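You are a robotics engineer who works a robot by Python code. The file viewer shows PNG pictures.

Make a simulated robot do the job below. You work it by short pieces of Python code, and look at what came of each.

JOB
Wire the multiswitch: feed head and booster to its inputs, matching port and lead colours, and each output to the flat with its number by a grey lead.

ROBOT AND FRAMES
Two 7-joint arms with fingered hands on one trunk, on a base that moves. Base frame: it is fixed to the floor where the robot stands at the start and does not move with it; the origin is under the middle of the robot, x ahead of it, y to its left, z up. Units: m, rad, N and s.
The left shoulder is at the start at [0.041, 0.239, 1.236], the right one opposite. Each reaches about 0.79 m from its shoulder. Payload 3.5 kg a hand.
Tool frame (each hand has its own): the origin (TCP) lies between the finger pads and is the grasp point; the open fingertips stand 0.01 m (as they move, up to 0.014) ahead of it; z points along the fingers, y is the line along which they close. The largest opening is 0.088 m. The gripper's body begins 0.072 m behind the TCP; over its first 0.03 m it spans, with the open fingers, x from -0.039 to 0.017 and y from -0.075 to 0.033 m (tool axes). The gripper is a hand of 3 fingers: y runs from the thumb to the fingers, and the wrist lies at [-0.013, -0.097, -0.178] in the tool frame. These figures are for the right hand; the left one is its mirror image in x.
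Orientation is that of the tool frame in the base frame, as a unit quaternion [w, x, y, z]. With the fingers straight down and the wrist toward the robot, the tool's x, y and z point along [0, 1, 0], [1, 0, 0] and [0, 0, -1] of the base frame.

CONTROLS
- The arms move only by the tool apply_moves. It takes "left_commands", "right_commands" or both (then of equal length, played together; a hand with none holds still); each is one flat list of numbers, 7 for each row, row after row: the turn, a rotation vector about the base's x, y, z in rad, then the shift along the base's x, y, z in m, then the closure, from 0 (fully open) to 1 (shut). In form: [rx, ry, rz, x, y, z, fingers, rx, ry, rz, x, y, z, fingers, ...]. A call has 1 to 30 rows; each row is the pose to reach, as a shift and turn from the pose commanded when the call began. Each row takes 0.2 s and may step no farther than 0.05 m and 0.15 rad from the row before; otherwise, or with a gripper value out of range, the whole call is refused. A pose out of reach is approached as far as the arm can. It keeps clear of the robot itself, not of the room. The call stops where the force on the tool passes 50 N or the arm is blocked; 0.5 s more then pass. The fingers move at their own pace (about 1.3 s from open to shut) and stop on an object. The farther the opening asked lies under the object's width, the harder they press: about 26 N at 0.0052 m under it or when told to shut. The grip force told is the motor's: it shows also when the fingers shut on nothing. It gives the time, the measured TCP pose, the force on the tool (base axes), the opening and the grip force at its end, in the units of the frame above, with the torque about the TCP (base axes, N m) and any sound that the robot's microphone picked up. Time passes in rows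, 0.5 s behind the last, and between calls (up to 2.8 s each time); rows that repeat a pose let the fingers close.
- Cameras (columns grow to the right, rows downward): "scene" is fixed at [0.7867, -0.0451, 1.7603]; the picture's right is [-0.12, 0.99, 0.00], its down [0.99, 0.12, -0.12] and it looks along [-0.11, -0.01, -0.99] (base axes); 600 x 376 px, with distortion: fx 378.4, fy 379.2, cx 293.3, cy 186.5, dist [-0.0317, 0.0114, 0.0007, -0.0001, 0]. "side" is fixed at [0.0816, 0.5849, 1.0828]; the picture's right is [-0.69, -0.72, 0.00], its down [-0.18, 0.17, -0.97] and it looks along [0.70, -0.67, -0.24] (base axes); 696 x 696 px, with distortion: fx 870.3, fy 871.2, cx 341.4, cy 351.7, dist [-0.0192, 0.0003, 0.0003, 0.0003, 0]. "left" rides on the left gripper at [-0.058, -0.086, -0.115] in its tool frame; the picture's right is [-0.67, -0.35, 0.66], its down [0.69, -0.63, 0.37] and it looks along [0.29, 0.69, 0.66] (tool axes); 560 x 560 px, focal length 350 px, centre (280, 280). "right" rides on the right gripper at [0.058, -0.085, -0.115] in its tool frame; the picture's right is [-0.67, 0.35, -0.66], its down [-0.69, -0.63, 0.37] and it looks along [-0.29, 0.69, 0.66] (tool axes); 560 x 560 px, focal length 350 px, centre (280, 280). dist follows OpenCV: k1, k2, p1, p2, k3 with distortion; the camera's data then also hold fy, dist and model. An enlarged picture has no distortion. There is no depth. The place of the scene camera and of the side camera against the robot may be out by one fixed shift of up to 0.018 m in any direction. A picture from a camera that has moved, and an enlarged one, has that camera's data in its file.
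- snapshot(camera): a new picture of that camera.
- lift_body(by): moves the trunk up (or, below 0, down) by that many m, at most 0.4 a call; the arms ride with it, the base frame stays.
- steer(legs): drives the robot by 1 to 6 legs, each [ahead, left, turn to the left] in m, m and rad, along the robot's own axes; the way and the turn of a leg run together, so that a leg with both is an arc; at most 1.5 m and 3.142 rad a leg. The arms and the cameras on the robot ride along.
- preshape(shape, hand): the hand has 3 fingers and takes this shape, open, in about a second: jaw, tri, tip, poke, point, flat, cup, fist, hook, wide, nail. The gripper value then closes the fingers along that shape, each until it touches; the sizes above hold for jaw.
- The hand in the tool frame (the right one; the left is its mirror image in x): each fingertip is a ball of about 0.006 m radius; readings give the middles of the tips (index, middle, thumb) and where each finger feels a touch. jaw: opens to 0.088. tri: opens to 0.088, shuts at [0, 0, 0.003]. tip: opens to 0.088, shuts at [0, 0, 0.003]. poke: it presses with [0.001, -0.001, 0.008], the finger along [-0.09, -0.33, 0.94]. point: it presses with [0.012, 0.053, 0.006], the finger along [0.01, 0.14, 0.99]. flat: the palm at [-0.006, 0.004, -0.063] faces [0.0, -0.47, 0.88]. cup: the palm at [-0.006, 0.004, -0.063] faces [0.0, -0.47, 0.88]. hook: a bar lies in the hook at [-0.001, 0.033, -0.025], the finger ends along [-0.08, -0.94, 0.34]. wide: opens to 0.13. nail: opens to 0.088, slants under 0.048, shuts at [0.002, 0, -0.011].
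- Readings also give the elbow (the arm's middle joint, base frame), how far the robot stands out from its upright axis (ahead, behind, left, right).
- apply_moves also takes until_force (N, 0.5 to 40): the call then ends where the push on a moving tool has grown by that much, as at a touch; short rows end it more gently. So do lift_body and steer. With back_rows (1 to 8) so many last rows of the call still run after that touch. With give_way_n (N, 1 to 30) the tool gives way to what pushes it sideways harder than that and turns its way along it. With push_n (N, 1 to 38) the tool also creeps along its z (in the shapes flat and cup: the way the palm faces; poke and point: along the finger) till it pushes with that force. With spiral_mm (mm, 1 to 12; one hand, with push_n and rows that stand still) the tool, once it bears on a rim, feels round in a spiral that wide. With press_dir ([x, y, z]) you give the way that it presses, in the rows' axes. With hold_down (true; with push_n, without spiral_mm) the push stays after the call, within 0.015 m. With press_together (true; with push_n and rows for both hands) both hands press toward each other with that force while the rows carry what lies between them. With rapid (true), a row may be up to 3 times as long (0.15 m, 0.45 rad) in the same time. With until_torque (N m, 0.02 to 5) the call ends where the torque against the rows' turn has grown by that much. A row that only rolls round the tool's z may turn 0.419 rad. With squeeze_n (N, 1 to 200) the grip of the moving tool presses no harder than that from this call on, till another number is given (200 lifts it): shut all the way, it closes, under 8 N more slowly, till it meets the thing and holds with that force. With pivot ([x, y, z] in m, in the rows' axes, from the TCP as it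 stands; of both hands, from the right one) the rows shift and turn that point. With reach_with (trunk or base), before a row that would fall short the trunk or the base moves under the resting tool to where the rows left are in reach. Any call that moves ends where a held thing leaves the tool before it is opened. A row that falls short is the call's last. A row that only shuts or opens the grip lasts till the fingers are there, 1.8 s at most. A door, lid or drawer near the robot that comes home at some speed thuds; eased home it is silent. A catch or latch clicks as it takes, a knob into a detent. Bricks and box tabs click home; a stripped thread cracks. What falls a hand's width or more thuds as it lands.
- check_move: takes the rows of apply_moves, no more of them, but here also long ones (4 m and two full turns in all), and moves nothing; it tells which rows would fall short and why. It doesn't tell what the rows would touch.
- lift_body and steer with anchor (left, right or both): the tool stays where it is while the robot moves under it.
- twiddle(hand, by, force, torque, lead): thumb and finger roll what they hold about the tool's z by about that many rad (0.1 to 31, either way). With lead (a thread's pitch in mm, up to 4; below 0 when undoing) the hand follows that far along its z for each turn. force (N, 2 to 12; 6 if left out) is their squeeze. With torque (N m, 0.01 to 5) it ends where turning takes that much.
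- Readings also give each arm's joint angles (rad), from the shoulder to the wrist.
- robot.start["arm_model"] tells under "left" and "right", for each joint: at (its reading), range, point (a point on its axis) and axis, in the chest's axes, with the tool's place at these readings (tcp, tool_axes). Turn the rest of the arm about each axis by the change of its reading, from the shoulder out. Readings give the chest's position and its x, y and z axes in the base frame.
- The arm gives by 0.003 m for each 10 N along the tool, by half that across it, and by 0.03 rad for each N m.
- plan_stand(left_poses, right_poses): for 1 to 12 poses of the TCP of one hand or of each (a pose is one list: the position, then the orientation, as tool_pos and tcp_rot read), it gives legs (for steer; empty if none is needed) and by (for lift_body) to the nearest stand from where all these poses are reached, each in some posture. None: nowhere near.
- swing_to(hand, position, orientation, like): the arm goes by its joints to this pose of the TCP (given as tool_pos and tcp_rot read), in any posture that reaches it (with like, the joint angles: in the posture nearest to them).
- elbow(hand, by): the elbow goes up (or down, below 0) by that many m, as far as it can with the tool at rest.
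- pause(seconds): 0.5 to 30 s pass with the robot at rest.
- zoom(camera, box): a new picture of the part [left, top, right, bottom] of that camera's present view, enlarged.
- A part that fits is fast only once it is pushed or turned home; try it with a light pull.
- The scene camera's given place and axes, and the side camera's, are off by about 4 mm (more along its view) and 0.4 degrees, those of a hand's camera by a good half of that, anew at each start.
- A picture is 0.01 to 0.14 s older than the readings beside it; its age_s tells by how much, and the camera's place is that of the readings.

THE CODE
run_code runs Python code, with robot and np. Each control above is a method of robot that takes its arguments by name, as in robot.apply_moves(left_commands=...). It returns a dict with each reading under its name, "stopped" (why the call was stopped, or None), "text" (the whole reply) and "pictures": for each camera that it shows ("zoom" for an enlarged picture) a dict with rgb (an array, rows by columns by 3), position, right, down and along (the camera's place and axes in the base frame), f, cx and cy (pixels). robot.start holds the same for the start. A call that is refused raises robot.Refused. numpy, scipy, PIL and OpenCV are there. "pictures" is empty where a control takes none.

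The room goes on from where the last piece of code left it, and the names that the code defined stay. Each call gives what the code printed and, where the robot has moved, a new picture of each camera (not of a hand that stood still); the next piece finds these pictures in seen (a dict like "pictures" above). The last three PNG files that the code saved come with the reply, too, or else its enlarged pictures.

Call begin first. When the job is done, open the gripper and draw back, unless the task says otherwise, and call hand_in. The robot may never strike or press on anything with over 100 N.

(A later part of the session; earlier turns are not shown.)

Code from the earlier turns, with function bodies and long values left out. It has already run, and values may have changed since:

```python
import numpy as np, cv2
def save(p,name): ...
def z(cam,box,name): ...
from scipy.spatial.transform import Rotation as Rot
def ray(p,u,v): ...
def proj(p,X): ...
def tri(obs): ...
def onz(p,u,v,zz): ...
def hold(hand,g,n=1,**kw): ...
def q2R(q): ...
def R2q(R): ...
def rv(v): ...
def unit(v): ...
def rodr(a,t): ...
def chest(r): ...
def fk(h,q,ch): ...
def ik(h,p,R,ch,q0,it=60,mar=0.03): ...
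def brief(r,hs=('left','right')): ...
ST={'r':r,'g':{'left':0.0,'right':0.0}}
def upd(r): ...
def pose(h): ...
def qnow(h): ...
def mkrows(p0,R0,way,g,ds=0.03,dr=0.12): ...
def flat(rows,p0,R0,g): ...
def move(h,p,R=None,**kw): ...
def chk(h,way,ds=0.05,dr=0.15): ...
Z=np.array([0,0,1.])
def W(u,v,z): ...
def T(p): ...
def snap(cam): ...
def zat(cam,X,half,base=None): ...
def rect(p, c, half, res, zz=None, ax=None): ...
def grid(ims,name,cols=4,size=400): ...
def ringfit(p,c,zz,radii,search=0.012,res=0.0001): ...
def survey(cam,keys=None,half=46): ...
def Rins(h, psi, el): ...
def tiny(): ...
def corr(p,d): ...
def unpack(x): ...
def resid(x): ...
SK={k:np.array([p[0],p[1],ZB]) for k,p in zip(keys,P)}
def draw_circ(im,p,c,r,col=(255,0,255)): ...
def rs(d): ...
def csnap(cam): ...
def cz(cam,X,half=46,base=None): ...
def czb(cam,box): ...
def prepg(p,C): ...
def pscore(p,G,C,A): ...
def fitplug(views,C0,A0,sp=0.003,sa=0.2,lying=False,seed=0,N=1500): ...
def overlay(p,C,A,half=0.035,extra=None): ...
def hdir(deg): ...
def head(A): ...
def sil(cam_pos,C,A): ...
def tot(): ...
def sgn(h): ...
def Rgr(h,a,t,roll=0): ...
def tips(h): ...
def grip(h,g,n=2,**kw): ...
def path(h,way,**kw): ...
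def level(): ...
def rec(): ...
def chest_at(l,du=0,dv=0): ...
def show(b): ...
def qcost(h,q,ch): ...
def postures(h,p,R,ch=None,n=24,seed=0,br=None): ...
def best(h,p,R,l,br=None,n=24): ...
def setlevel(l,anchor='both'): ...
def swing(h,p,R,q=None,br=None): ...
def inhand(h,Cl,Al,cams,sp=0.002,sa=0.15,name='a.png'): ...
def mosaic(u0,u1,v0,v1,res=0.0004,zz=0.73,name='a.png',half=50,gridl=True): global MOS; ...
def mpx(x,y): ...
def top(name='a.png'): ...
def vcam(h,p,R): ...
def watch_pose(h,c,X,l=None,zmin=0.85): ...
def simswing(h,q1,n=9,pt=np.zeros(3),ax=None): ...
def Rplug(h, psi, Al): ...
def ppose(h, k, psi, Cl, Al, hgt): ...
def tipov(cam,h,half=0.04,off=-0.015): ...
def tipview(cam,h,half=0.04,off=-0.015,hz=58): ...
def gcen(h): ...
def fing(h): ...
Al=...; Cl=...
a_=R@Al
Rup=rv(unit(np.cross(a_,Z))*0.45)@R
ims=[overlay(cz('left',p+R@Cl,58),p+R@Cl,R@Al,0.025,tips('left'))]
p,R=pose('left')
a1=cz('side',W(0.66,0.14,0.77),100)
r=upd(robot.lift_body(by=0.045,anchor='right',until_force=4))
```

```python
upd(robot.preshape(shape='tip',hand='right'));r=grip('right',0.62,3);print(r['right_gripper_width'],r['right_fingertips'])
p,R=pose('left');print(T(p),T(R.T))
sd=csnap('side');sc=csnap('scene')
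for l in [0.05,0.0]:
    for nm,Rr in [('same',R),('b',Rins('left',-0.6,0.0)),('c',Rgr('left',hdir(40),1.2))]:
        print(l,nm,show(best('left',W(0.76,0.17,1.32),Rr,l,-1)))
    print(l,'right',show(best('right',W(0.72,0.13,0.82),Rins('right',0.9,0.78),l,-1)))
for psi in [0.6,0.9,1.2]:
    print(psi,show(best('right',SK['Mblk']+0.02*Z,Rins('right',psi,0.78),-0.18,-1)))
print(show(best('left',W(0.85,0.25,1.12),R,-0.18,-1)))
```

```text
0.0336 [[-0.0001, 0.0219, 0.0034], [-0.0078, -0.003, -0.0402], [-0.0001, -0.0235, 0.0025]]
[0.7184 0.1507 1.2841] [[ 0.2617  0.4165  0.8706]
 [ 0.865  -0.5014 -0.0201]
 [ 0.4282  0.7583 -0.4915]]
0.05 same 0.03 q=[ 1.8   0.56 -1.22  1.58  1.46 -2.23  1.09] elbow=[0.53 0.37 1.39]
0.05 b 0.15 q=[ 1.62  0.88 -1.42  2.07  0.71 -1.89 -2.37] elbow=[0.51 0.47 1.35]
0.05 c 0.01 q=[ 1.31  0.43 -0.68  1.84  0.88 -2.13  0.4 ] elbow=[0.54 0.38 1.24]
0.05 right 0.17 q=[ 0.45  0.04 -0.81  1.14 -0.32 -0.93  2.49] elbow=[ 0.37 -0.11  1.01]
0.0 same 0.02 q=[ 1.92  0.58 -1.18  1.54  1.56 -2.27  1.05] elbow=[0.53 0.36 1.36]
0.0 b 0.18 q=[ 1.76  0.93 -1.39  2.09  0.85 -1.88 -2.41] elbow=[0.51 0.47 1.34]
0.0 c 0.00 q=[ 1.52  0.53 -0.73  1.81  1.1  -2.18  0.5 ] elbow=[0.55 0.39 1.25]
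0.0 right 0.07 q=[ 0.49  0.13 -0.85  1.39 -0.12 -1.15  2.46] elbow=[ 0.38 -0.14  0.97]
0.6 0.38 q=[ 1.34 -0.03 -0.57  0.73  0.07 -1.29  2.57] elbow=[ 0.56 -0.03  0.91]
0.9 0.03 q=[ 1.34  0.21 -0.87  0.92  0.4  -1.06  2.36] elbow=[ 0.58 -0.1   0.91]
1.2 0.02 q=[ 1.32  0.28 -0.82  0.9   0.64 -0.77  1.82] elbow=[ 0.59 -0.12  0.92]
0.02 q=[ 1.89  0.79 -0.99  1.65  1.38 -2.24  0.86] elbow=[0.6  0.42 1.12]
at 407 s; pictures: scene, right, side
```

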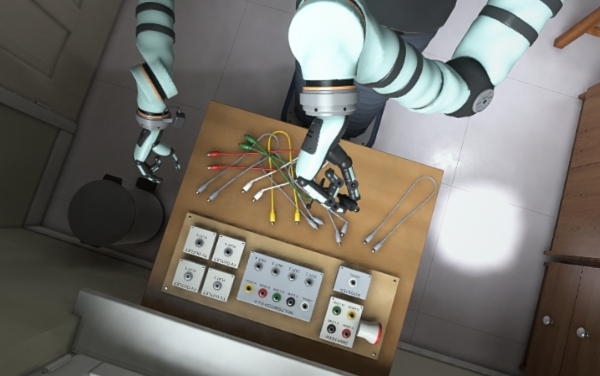

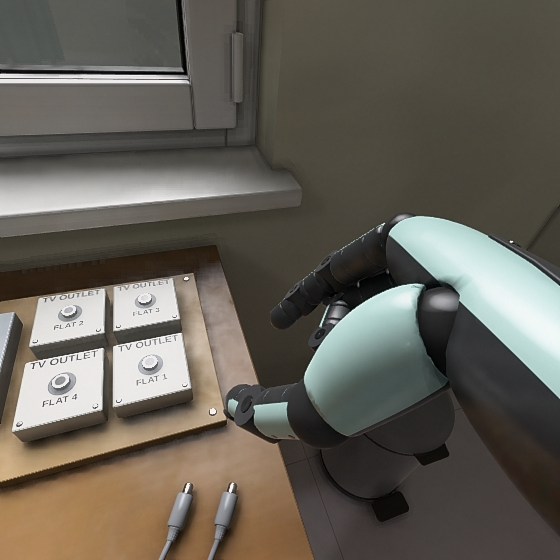

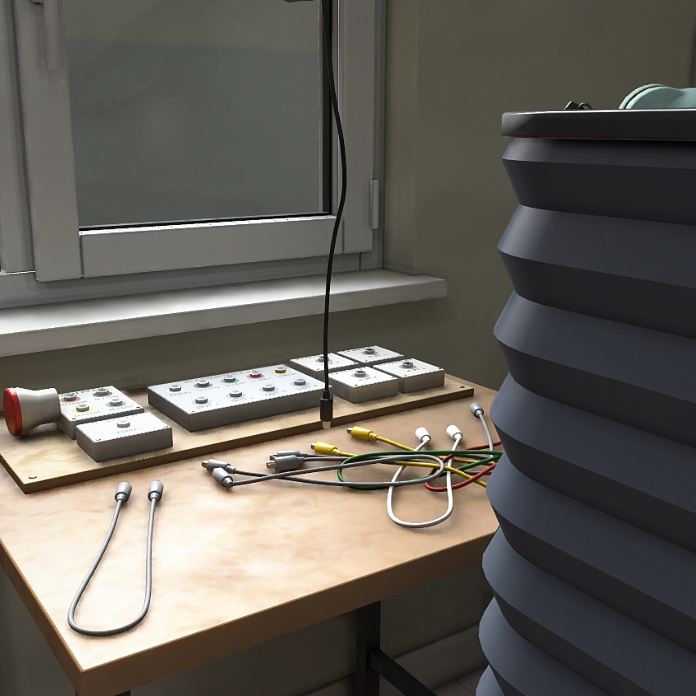

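```python
p,R=pose('left')
r=move('left',W(0.79,0.21,1.325),R,ds=0.008);fing('left')
setlevel(0.0);fing('left');brief(ST['r'])
Rr=Rins('right',1.0,0.78)
ps=postures('right',W(0.70,0.06,0.86),Rr,br=-1);print(show(ps[0]));simswing('right',ps[0][1],4)
r=swing('right',W(0.70,0.06,0.86),Rr,q=ps[0][1]);upd(robot.pause(seconds=3));brief(ST['r'],['right'])
```

```text
t 413.3 w 0.0083 f 11.4 tips [[-0.0029, 0.0106, 0.0045], [-0.0007, -0.0099, 0.002]] touch [[-0.0009, 0.0074, 0.0032], None, [0.0003, -0.0061, 0.0022]] F [-0.6, 1.3, -0.9]
level 0.002 elbows [0.5463 0.297  1.2079] [ 0.3265 -0.339   1.0337]
  t 415.7 w 0.0084 f 10.9 tips [[-0.0016, 0.01, 0.0042], [-0.0021, -0.0094, 0.0021]] touch [[-0.002, 0.0073, 0.0029], None, [-0.002, -0.006, 0.0028]] F [0.2, 0.4, -0.9]
stopped: None | base [0.218, 0.0637, -0.187] chest [0.2103, 0.069, 1.2352] out [0.605, 0.261, 0.305, 0.528]
  left [0.8137, 0.064, 1.3262] [-0.218, 0.786, 0.359, 0.454] F [0.2, 0.4, -0.9] w 0.0084 10.9 elbow [0.5908, 0.1938, 1.2079] q [1.45, 0.154, -0.307, 1.499, 0.73, -2.461, 0.391]
  right [0.6912, -0.3292, 0.953] [-0.117, 0.883, 0.33, 0.312] F [-0.1, 0.0, 0.0] w 0.0336 0.2 elbow [0.2601, -0.3922, 1.0337] q [0.274, 0.813, -0.223, 1.89, 0.778, -1.19, 1.784]
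0.01 q=[ 0.37  0.36 -0.75  1.74  0.09 -1.14  2.22] elbow=[ 0.35 -0.21  0.97]
   [ 0.737 -0.2    0.957] wrist [ 0.59 -0.23  1.09] elbow [ 0.32 -0.34  1.03] 
   [ 0.735 -0.127  0.904] wrist [ 0.59 -0.16  1.04] elbow [ 0.34 -0.3   1.  ] 
   [ 0.723 -0.038  0.871] wrist [ 0.57 -0.08  1.  ] elbow [ 0.35 -0.26  0.98] 
   [0.7  0.06 0.86] wrist [ 0.55 -0.    0.98] elbow [ 0.35 -0.21  0.97] 
stopped: None | base [0.218, 0.0637, -0.185] chest [0.2115, 0.07, 1.2329] out [0.605, 0.261, 0.306, 0.391]
  right [0.6986, -0.0659, 0.8598] [-0.153, 0.847, 0.367, 0.353] F [-0.09, -0.02, 0.0] w 0.0336 0.0 elbow [0.3036, -0.2698, 0.9619] q [0.36, 0.361, -0.742, 1.768, 0.101, -1.168, 2.21]
at 420 s; pictures: scene, right, left, side
```

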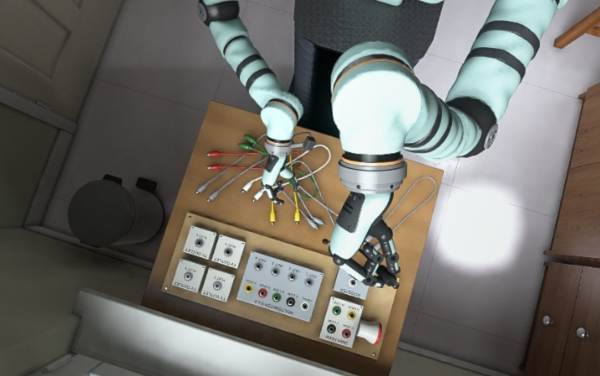

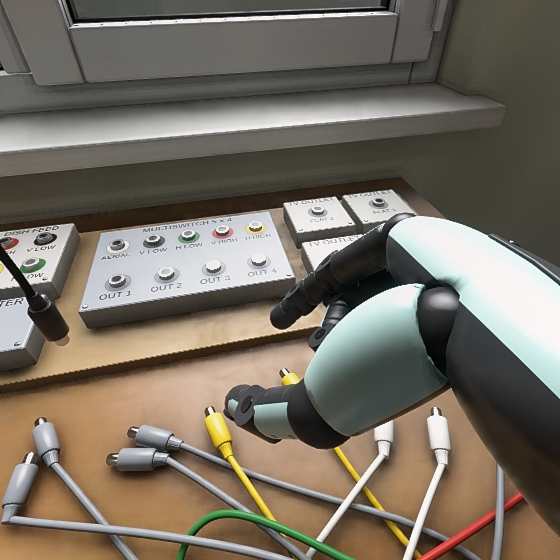

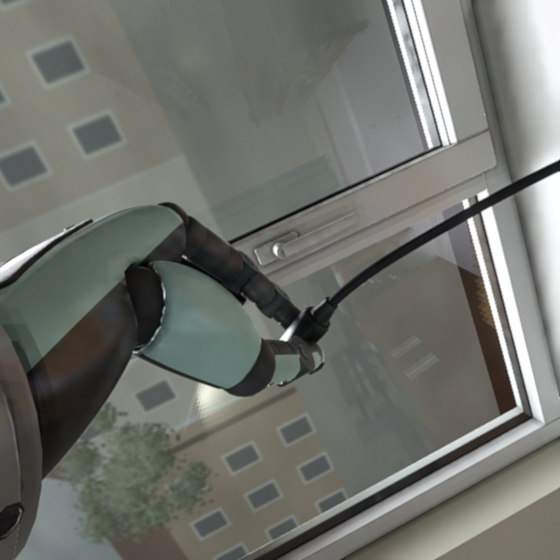

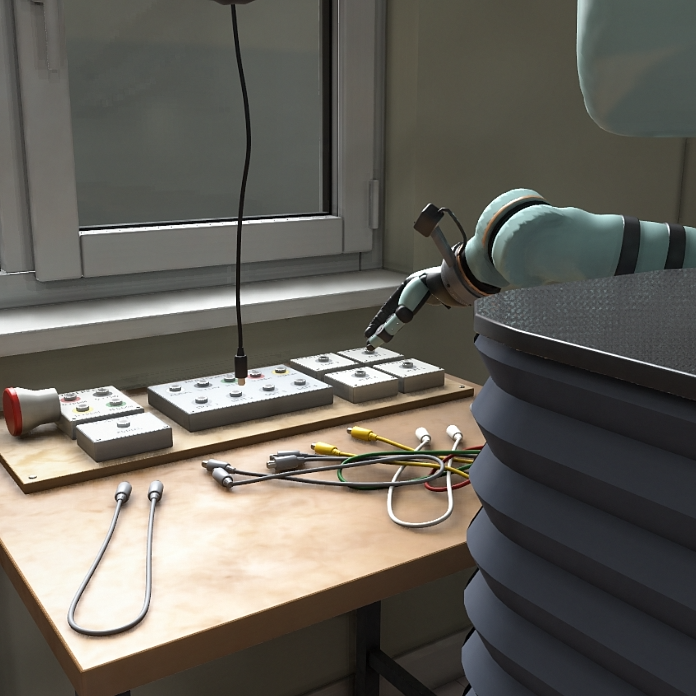

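```python
C0,e=tri([(csnap('right'),48,320),(csnap('side'),241,368)]);print(T(C0),e)
for i in range(2):
    vw=[cz('right',C0,46),cz('side',C0,58)]
    C,A,s=fitplug(vw,C0,-Z);print(T(C),T(A),s)
    upd(robot.pause(seconds=0.6))
Rr=Rins('right',1.0,np.radians(42));dh=hdir(np.degrees(1.0))
pg=C-Rr@gcen('right')
r=move('right',pg-0.035*dh+0.005*Z,Rr,ds=0.02);upd(robot.pause(seconds=1.5))
vw=[cz('right',C,60),cz('side',C,58)]
C,A,s=fitplug(vw,C,A);print(T(C),T(A),s)
grid([overlay(v,C,A,0.04,tips('right')) for v in vw],'a.png',2,600)
```

```text
[0.7762 0.1806 0.8263] [0.0006, 0.0006]
[0.7742 0.1821 0.827 ] [-0.0046  0.0031 -1.    ] [0.61, 0.65]
[0.7761 0.181  0.8263] [ 0.0039  0.0013 -1.    ] [0.77, 0.52]
[0.7779 0.1806 0.8259] [ 0.0005  0.0005 -1.    ] [0.72, 0.7]
at 427 s; pictures: scene, right, side, a.png
```

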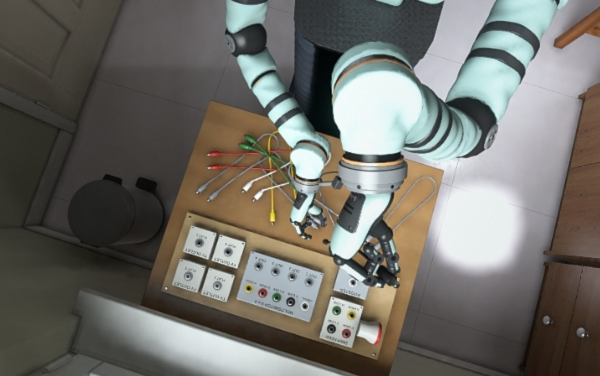

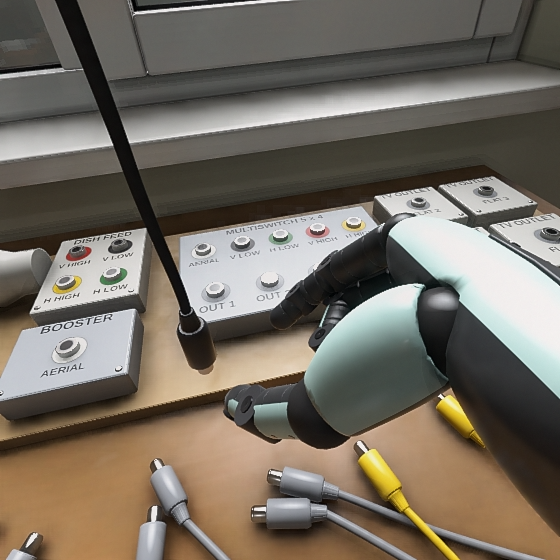

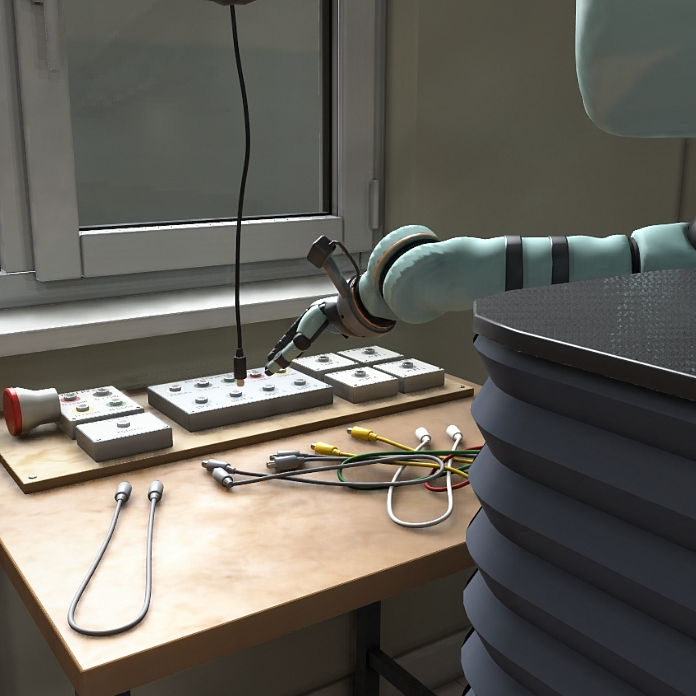

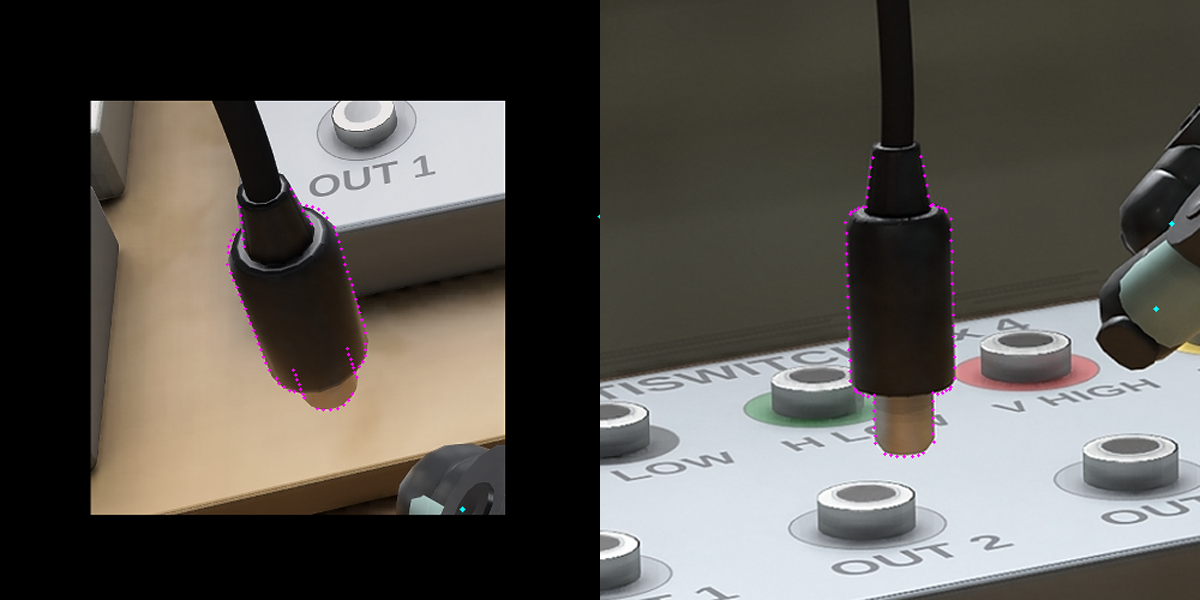

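```python
GC=np.array([0,0,0.003])
upd(robot.pause(seconds=8))
Cs=[]
for i in range(3):
    vw=[cz('right',C,60),cz('side',C,58)]
    C_,A,s=fitplug(vw,C,-Z,sa=0.03);Cs.append(C_);print(T(C_),s);upd(robot.pause(seconds=0.5))
C=np.mean(Cs,0)
pg=C-Rr@GC
r=move('right',pg,Rr,ds=0.012)
p,R=pose('right');print('plug in tool',R.T@(C-p))
vw=[cz('right',C,60),cz('side',C,58)]
grid([overlay(v,C,A,0.03,tips('right')) for v in vw],'a.png',2,600)
```

```text
[0.7786 0.1812 0.8247] [0.75, 0.51]
[0.7777 0.182  0.8257] [0.67, 0.66]
[0.7775 0.1823 0.8256] [0.68, 0.65]
plug in tool [-0.0006 -0.      0.0014]
at 442 s; pictures: scene, right, side, a.png
```

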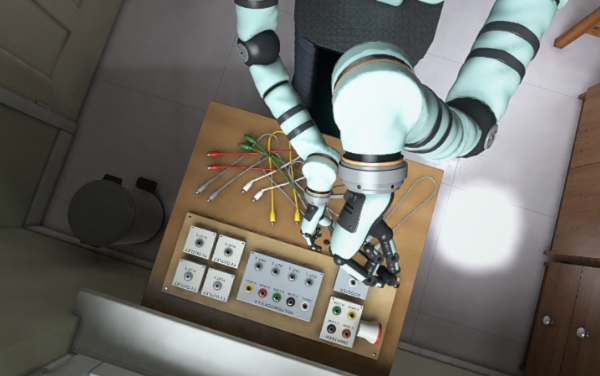

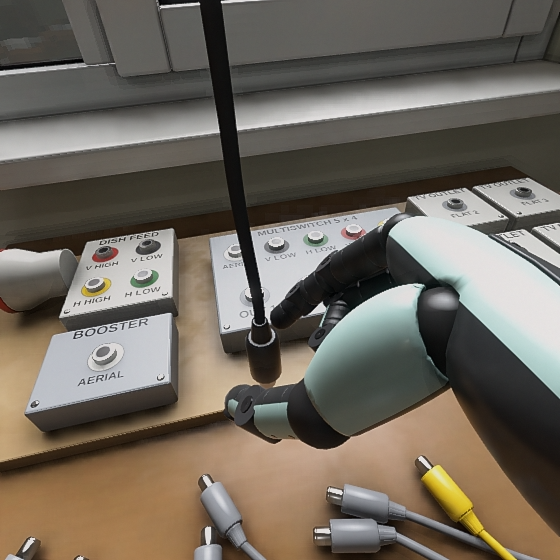

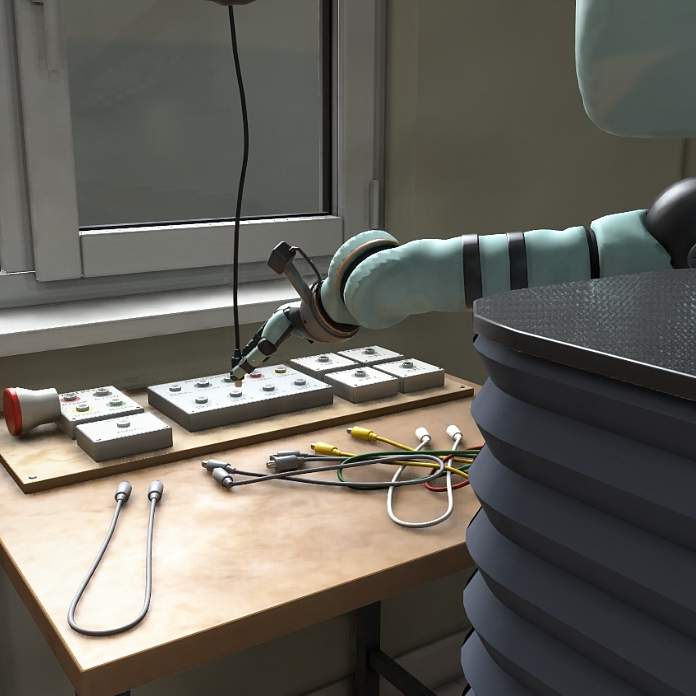

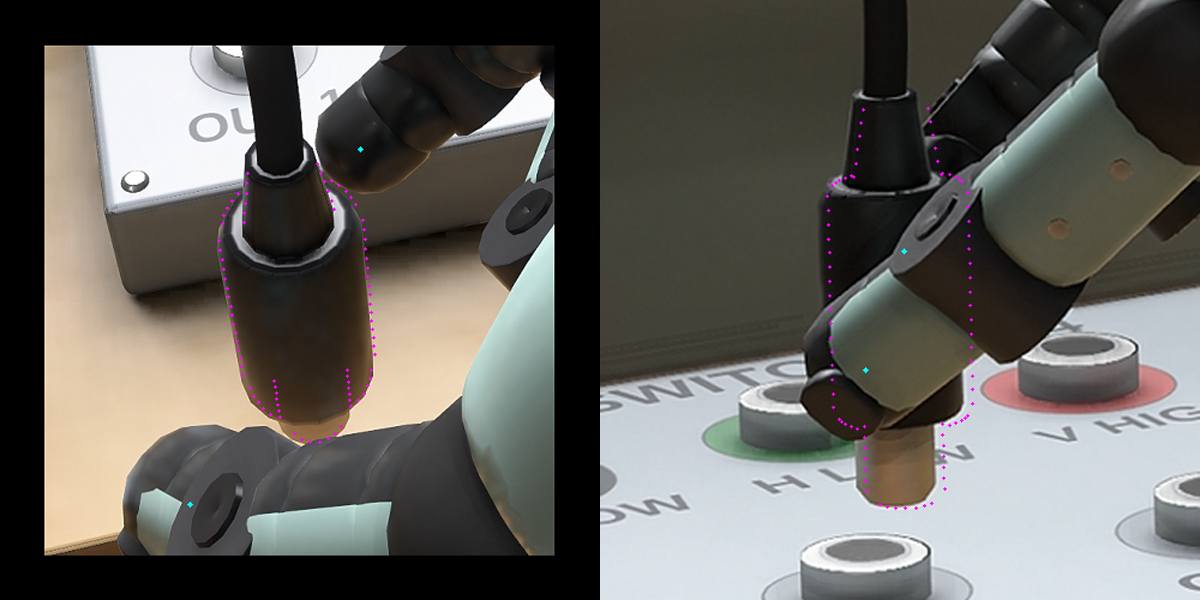

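```python
r=grip('right',0.76,2);r=grip('right',1.0,5,squeeze_n=7);fing('right')
r=grip('right',1.0,5,squeeze_n=30);fing('right')
p,R=pose('right');ClR=GC.copy();AlR=R.T@-Z
ClR,AlR=inhand('right',ClR,AlR,['right','side'])
```

```text
t 445.5 w 0.0106 f 7.2 tips [[0.0008, 0.0092, 0.0027], [0.0, -0.0117, 0.002]] touch [[-0.0001, 0.0062, 0.0019], None, [-0.0011, -0.0085, 0.0003]] F [0.3, -0.02, -0.23]
  t 446.7 w 0.0075 f 26.8 tips [[0.0011, 0.0081, 0.0033], [-0.0002, -0.0095, 0.0029]] touch [[0.0, 0.006, 0.0015], None, [-0.0018, -0.0058, 0.0007]] F [0.07, 0.27, 0.05]
in hand C [-0.0023  0.0029  0.0003] A [-0.7079  0.1073  0.6981] tilt 44.6 | world [0.779  0.1782 0.825 ] [ 0.1129 -0.0258 -0.9933] [0.26, 0.58]
at 447 s; pictures: scene, right, side, a.png
```

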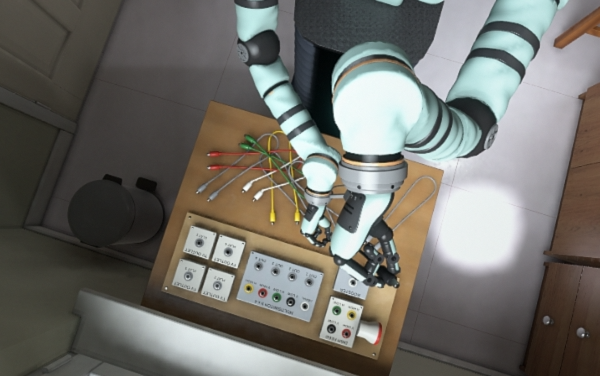

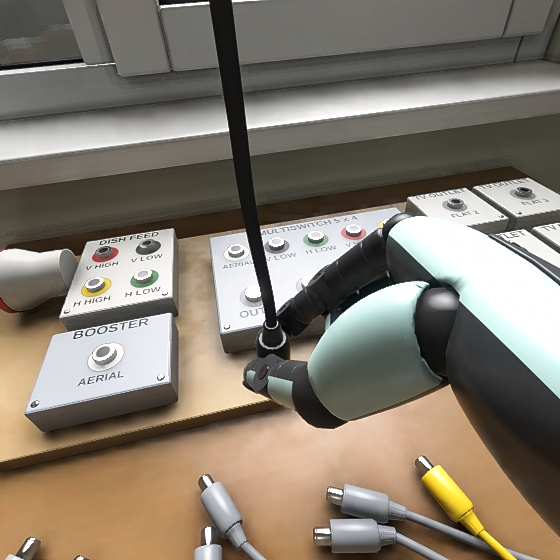

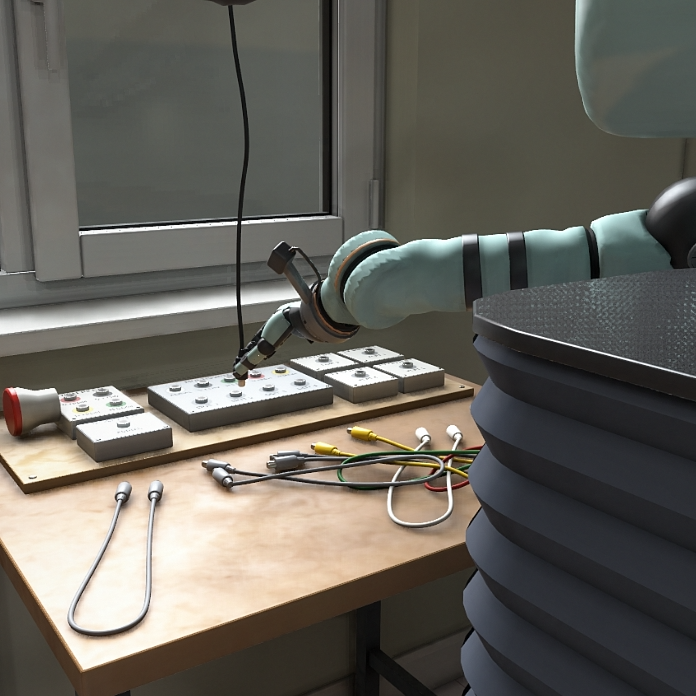

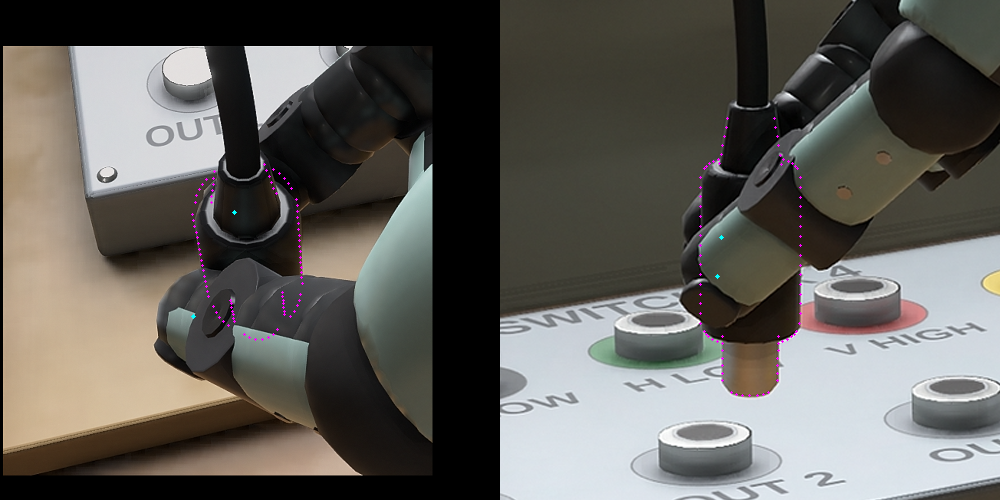

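```python
p,R=pose('left')
r=move('left',W(0.83,0.23,1.23),R,ds=0.015)
setlevel(-0.16);fing('left');fing('right');brief(ST['r'])
AlR=unit([-0.735,0.02,0.68]);ClR=np.array([-0.0012,-0.0005,0.0012])
p1,R1=ppose('right','Mblk',1.0,ClR,AlR,0.015)
p,R=pose('left');r=move('left',W(0.89,0.21,1.20),R,ds=0.015)
r=path('right',[(p1+0.02*Z,R1),(p1,R1)],ds=0.015);fing('right');brief(r)
```

```text
lift: the held thing left the tool; the commanded pose is now the measured one
level -0.157 elbows [0.6029 0.2788 1.0878] [ 0.4512 -0.0879  0.8138]
  t 453.3 w 0.0075 f 11.2 tips [[0.0008, 0.0117, 0.0033], [-0.0012, -0.0108, 0.0024]] touch [[-0.0006, 0.0087, 0.0025], None, [-0.0008, -0.0064, 0.0029]] F [-0.4, 0.2, 0.0]
  t 453.3 w 0.0001 f 25.8 tips [[0.0041, -0.0104, -0.0026], [-0.0044, 0.0078, -0.001]] touch None F [-0.1, -0.4, -0.2]
stopped: None | base [0.218, 0.0637, -0.185] chest [0.2622, 0.0625, 1.076] out [0.645, 0.261, 0.308, 0.306]
  left [0.8567, 0.0748, 1.2314] [-0.219, 0.785, 0.359, 0.455] F [-0.4, 0.2, 0.0] w 0.0075 11.2 elbow [0.6432, 0.1657, 1.0878] q [1.759, 0.185, -0.155, 1.445, 0.752, -2.567, 0.309]
  right [0.797, 0.0376, 0.8285] [-0.161, 0.839, 0.364, 0.371] F [-0.1, -0.4, -0.2] w 0.0001 25.8 elbow [0.428, -0.1677, 0.8138] q [0.747, -0.012, -0.576, 1.74, 0.162, -1.548, 2.136]
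  t 458.7 w 0.0001 f 25.8 tips [[0.0051, -0.0116, -0.0027], [-0.0045, 0.008, -0.0011]] touch None F [-0.4, -0.8, -0.1]
stopped: None | base [0.218, 0.0637, -0.185] chest [0.2641, 0.0625, 1.0759] out [0.77, 0.261, 0.304, 0.304]
  left [0.9151, 0.0472, 1.2002] [-0.219, 0.785, 0.359, 0.455] F [0.4, -1.3, 0.3] w 0.0085 11.7 elbow [0.6444, 0.1803, 1.1023] q [1.796, 0.26, -0.342, 1.182, 0.668, -2.178, 0.25]
  right [0.9632, -0.0298, 0.798] [-0.169, 0.842, 0.362, 0.363] F [-0.4, -0.8, -0.1] w 0.0001 25.8 elbow [0.538, -0.1959, 0.9322] q [1.264, 0.176, -0.71, 0.869, 0.393, -0.895, 2.089]
at 459 s; pictures: scene, right, left, side
```

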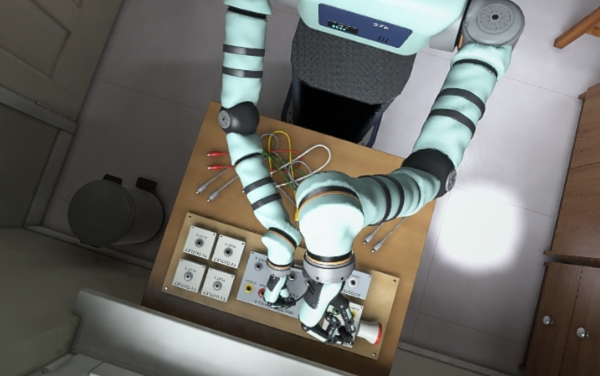

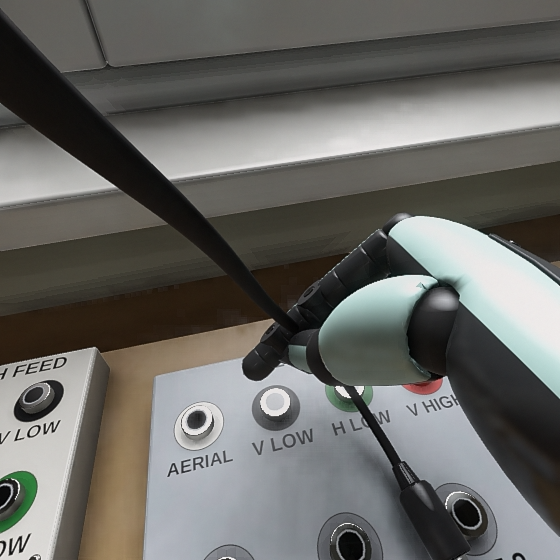

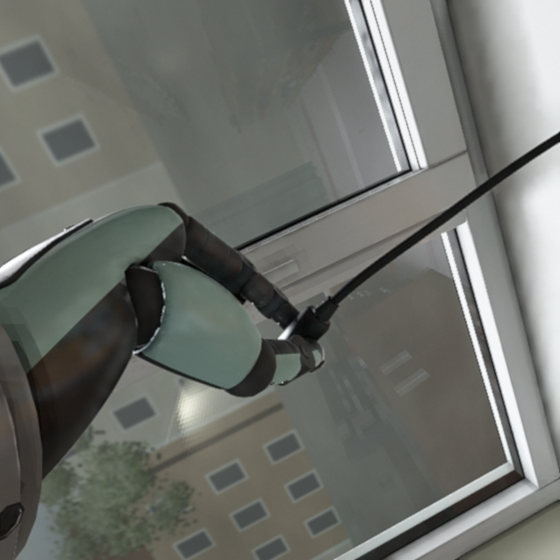

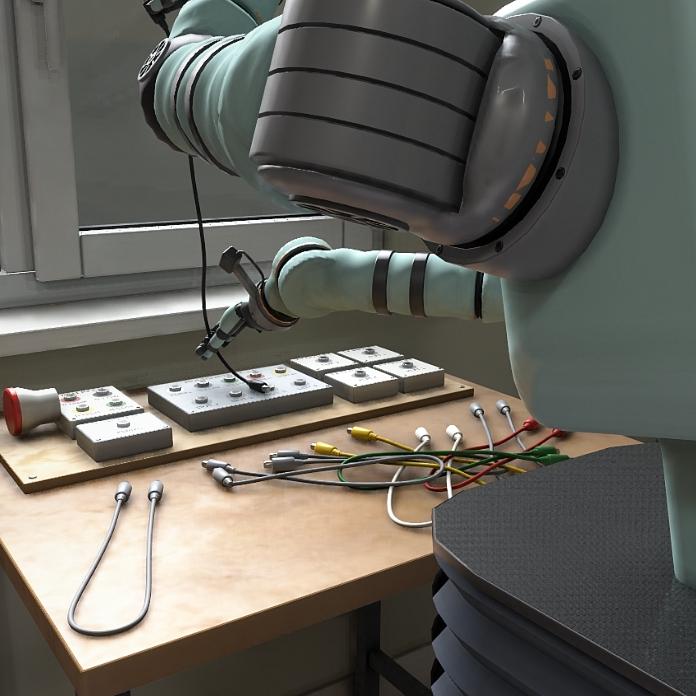

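```python
class Lost(Exception): pass
def upd(r):
    ST['r']=r
    if r.get('stopped') and 'left the tool' in r['stopped']: raise Lost(r['stopped'])
    return r
def held(h):
    r=ST['r']
    if not(r[h+'_gripper_width']>0.003 and r.get(h+'_touch')): raise Lost(h+' hand is empty: w=%s'%r[h+'_gripper_width'])
r=grip('right',0.5,3)
p,R=pose('right');r=move('right',p-0.10*dh+0.06*Z,R,ds=0.015);brief(r,['right'])
r=upd(robot.elbow(hand='right',by=0.08));brief(r,['right'])
p,R=pose('left');Rn=rv(unit(np.cross(R[:,2],Z))*0.4)@R
way=[(W(0.87,0.21,1.32),Rn),(W(0.82,0.21,1.335),Rn)]
print(chk('left',way)['text'])
r=path('left',way,ds=0.01,dr=0.05);fing('left');brief(r,['left'])
upd(robot.preshape(shape='tri',hand='right'));r=grip('right',0.6,3);print(r['right_fingertips'])
```

```text
stopped: None | base [0.218, 0.0637, -0.185] chest [0.2647, 0.0612, 1.0755] out [0.73, 0.261, 0.304, 0.385]
  right [0.8948, -0.1034, 0.8583] [-0.168, 0.843, 0.361, 0.362] F [0.4, 0.3, 0.1] w 0.0442 0.1 elbow [0.4975, -0.2949, 0.9051] q [1.056, 0.475, -0.611, 1.522, 0.627, -1.29, 2.14]
stopped: None | base [0.218, 0.0637, -0.187] chest [0.2643, 0.061, 1.076] out [0.729, 0.261, 0.304, 0.416]
  right [0.8943, -0.104, 0.858] [-0.168, 0.842, 0.361, 0.363] F [-0.7, -0.2, 0.1] w 0.0442 0.0 elbow [0.5194, -0.3365, 0.9861] q [1.311, 0.712, -1.075, 1.534, 0.724, -1.134, 2.496]
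every row is in reach
left fingertips at the last pose, as now bent (base frame): [[0.853, 0.058, 1.334], [0.81, 0.026, 1.348], [0.835, 0.07, 1.334]]
  t 472.5 w 0.0082 f 11.9 tips [[-0.0015, 0.0108, 0.0042], [-0.0004, -0.011, 0.0017]] touch [[-0.0011, 0.008, 0.0032], None, [0.0, -0.0054, 0.002]] F [0.1, -0.1, -0.2]
stopped: None | base [0.218, 0.0637, -0.185] chest [0.2627, 0.0606, 1.0769] out [0.729, 0.261, 0.303, 0.416]
  left [0.841, 0.0606, 1.3363] [-0.286, 0.679, 0.31, 0.6] F [0.1, -0.1, -0.2] w 0.0082 11.9 elbow [0.6429, 0.1789, 1.1565] q [1.962, 0.302, -0.407, 1.34, 0.634, -2.356, 0.049]
[[0.0075, 0.0237, 0.0032], [-0.0074, 0.0233, 0.0035], [0.0001, -0.0234, 0.0011]]
at 475 s; pictures: scene, right, left, side
```

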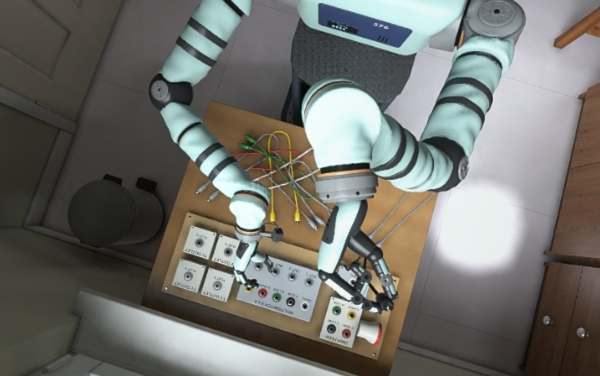

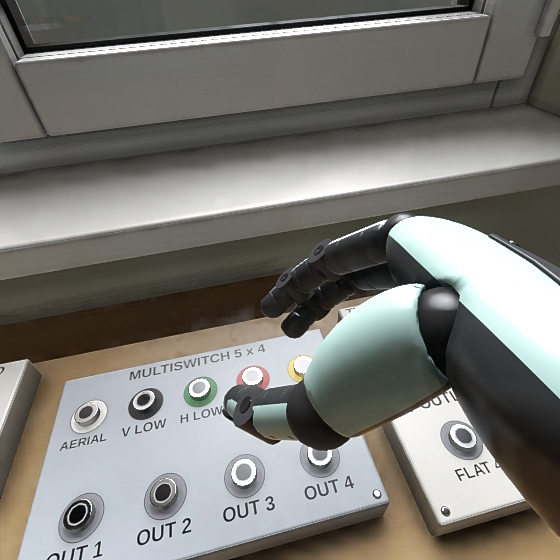

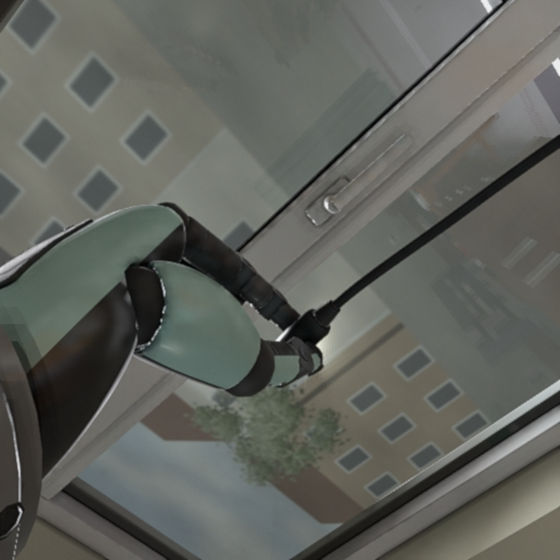

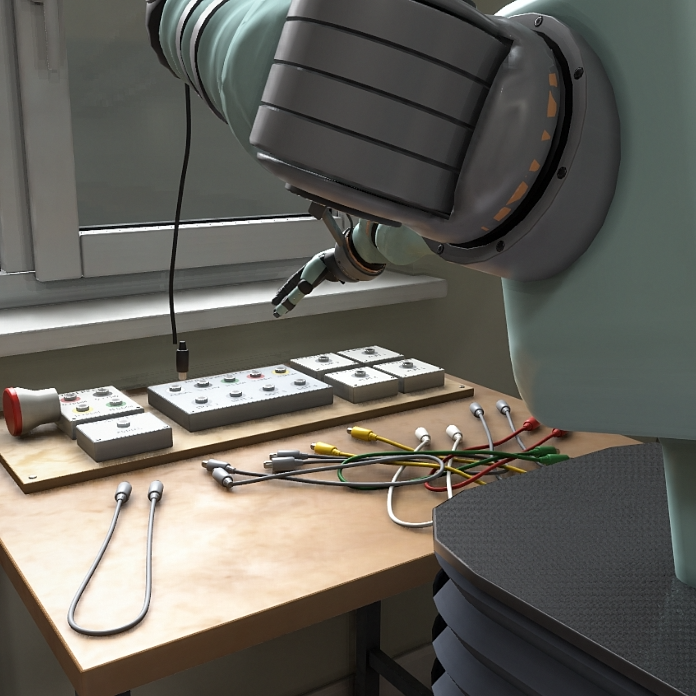

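```python
tR=np.radians(55);Rr=Rins('right',1.0,tR)
r=move('right',W(0.76,0.12,0.85),Rr,ds=0.02);brief(r,['right'])
upd(robot.pause(seconds=20))
def hang_find(h,C0,n=3,sp=0.008):
    Cs=[]
    for i in range(n):
        vw=[cz(h,C0,60),cz('side',C0,58)]
        C_,A,s=fitplug(vw,C0,-Z,sp=sp,sa=0.03,N=2500 if sp>0.004 else 1200);Cs.append(C_);print('  hang',T(C_),s)
        C0=C_;sp=0.003
        if i<n-1: upd(robot.pause(seconds=0.5))
    return np.mean(Cs,0),vw
C,vw=hang_find('right',W(0.812,0.197,0.83))
grid([overlay(v,C,-Z,0.04,tips('right')) for v in vw],'a.png',2,500)
```

```text
off by 0.0045 0.007
stopped: None | base [0.218, 0.0637, -0.187] chest [0.2627, 0.0608, 1.0765] out [0.631, 0.261, 0.303, 0.366]
  right [0.768, -0.0153, 0.8526] [-0.119, 0.874, 0.38, 0.279] F [0.3, -0.2, -0.1] w 0.0356 0.0 elbow [0.5175, -0.2941, 0.9314] q [1.185, 0.517, -0.993, 1.934, 0.908, -1.963, 2.768]
  hang [0.8203 0.2052 0.8283] [0.71, 0.44]
  hang [0.8203 0.2052 0.8284] [0.69, 0.45]
  hang [0.8202 0.2052 0.8285] [0.69, 0.45]
at 502 s; pictures: scene, right, side, a.png
```

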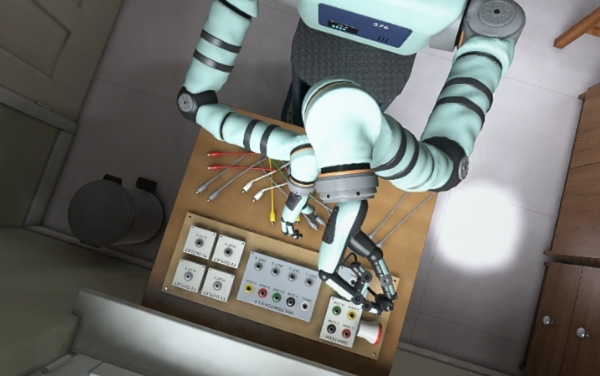

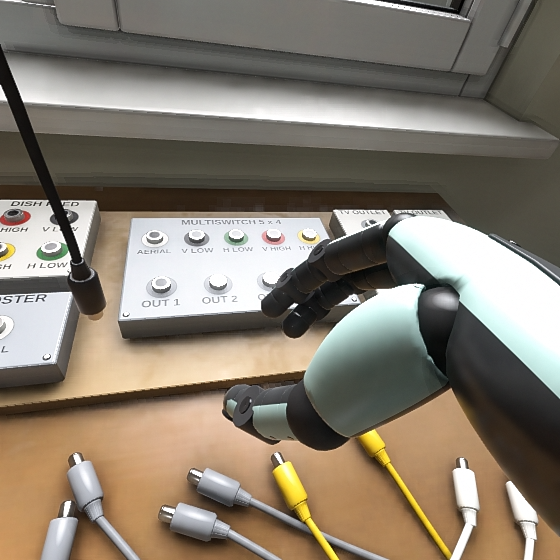

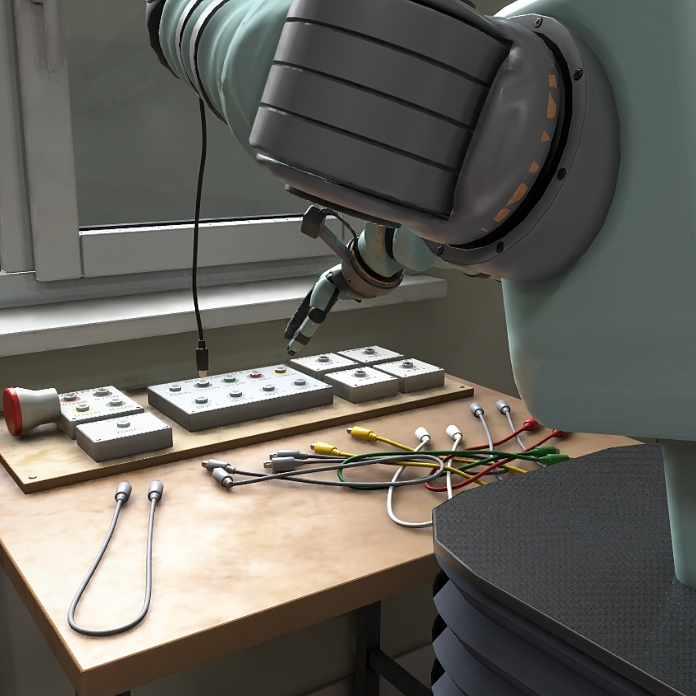

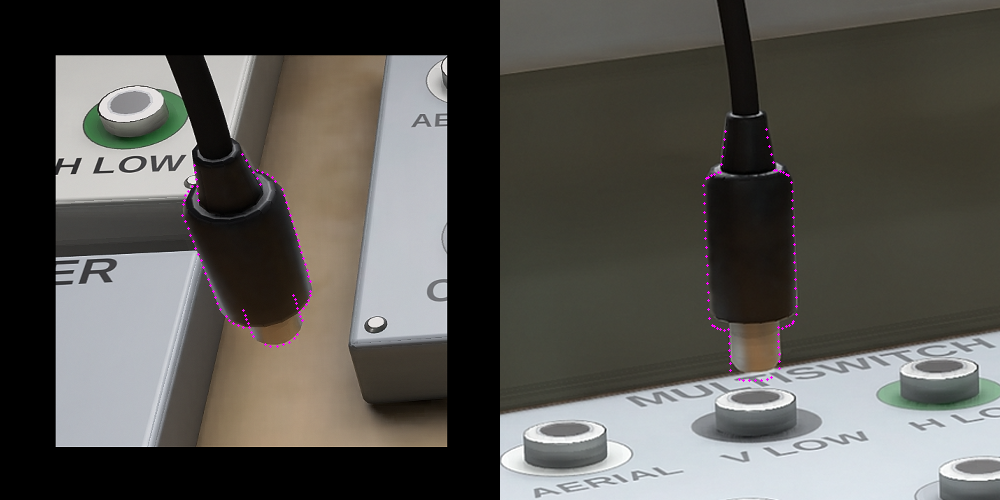

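```python
def fine(h,p,R,tol=0.0007,n=3,**kw):
    for i in range(n):
        p0,R0=pose(h)
        if np.linalg.norm(p-p0)<tol and np.linalg.norm(Rot.from_matrix(R@R0.T).as_rotvec())<0.012: break
        rows=mkrows(p0,R0,[(p,R)],0,kw.get('ds',0.012),0.08);rows+=[rows[-1]]*2
        r=upd(robot.apply_moves(**{h+'_commands':flat(rows,p0,R0,ST['g'][h])}))
        if r['stopped']: print('STOPPED',r['stopped']);break
    p0,R0=pose(h);return p0-p
pg=C+0.0005*Z-Rr@GC
r=move('right',pg-0.03*dh,Rr,ds=0.015);print(fine('right',pg-0.03*dh,Rr))
C,vw=hang_find('right',C,1,0.002)
pg=C-Rr@GC
print(fine('right',pg,Rr))
C,vw=hang_find('right',C,1,0.002);p,R=pose('right');print('plug in tool',R.T@(C-p))
ims=[overlay(v,C,-Z,0.03,tips('right')) for v in vw]
r=grip('right',0.78,2);r=grip('right',1.0,5,squeeze_n=7);fing('right');print(r['right_fingertips'])
r=grip('right',1.0,5,squeeze_n=15);fing('right');print(r['right_fingertips'])
ims+=[overlay(cz(c,C,58),C,-Z,0.03,tips('right')) for c in('right','side')]
grid(ims,'a.png',4,450)
```

```text
[-0.001  -0.0004  0.0004]
  hang [0.8186 0.2057 0.8304] [0.76, 0.58]
[-0.0003 -0.0012 -0.001 ]
  hang [0.8185 0.205  0.829 ] [0.71, 0.07]
plug in tool [ 0.0001 -0.0003  0.0036]
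  t 512.8 w 0.0063 f 5.8 tips [[0.007, 0.011, 0.0034], [0.0008, -0.0112, 0.0031]] touch [[0.0048, 0.0074, 0.0023], [-0.0048, 0.0051, 0.0048], [0.0007, -0.0062, 0.0029]] F [-0.07, 0.01, -0.06]
[[0.007, 0.011, 0.0034], [-0.0065, 0.0078, 0.0045], [0.0008, -0.0112, 0.0031]]
  t 514.0 w 0.0072 f 14.7 tips [[0.0071, 0.01, 0.0035], [0.0008, -0.0102, 0.0017]] touch [[0.0054, 0.0077, 0.0024], [-0.0046, 0.0059, 0.0067], [-0.0002, -0.0064, 0.0032]] F [0.05, -0.26, 0.01]
[[0.0071, 0.01, 0.0035], [-0.0075, 0.0072, 0.0043], [0.0008, -0.0102, 0.0017]]
at 514 s; pictures: scene, right, side, a.png
```

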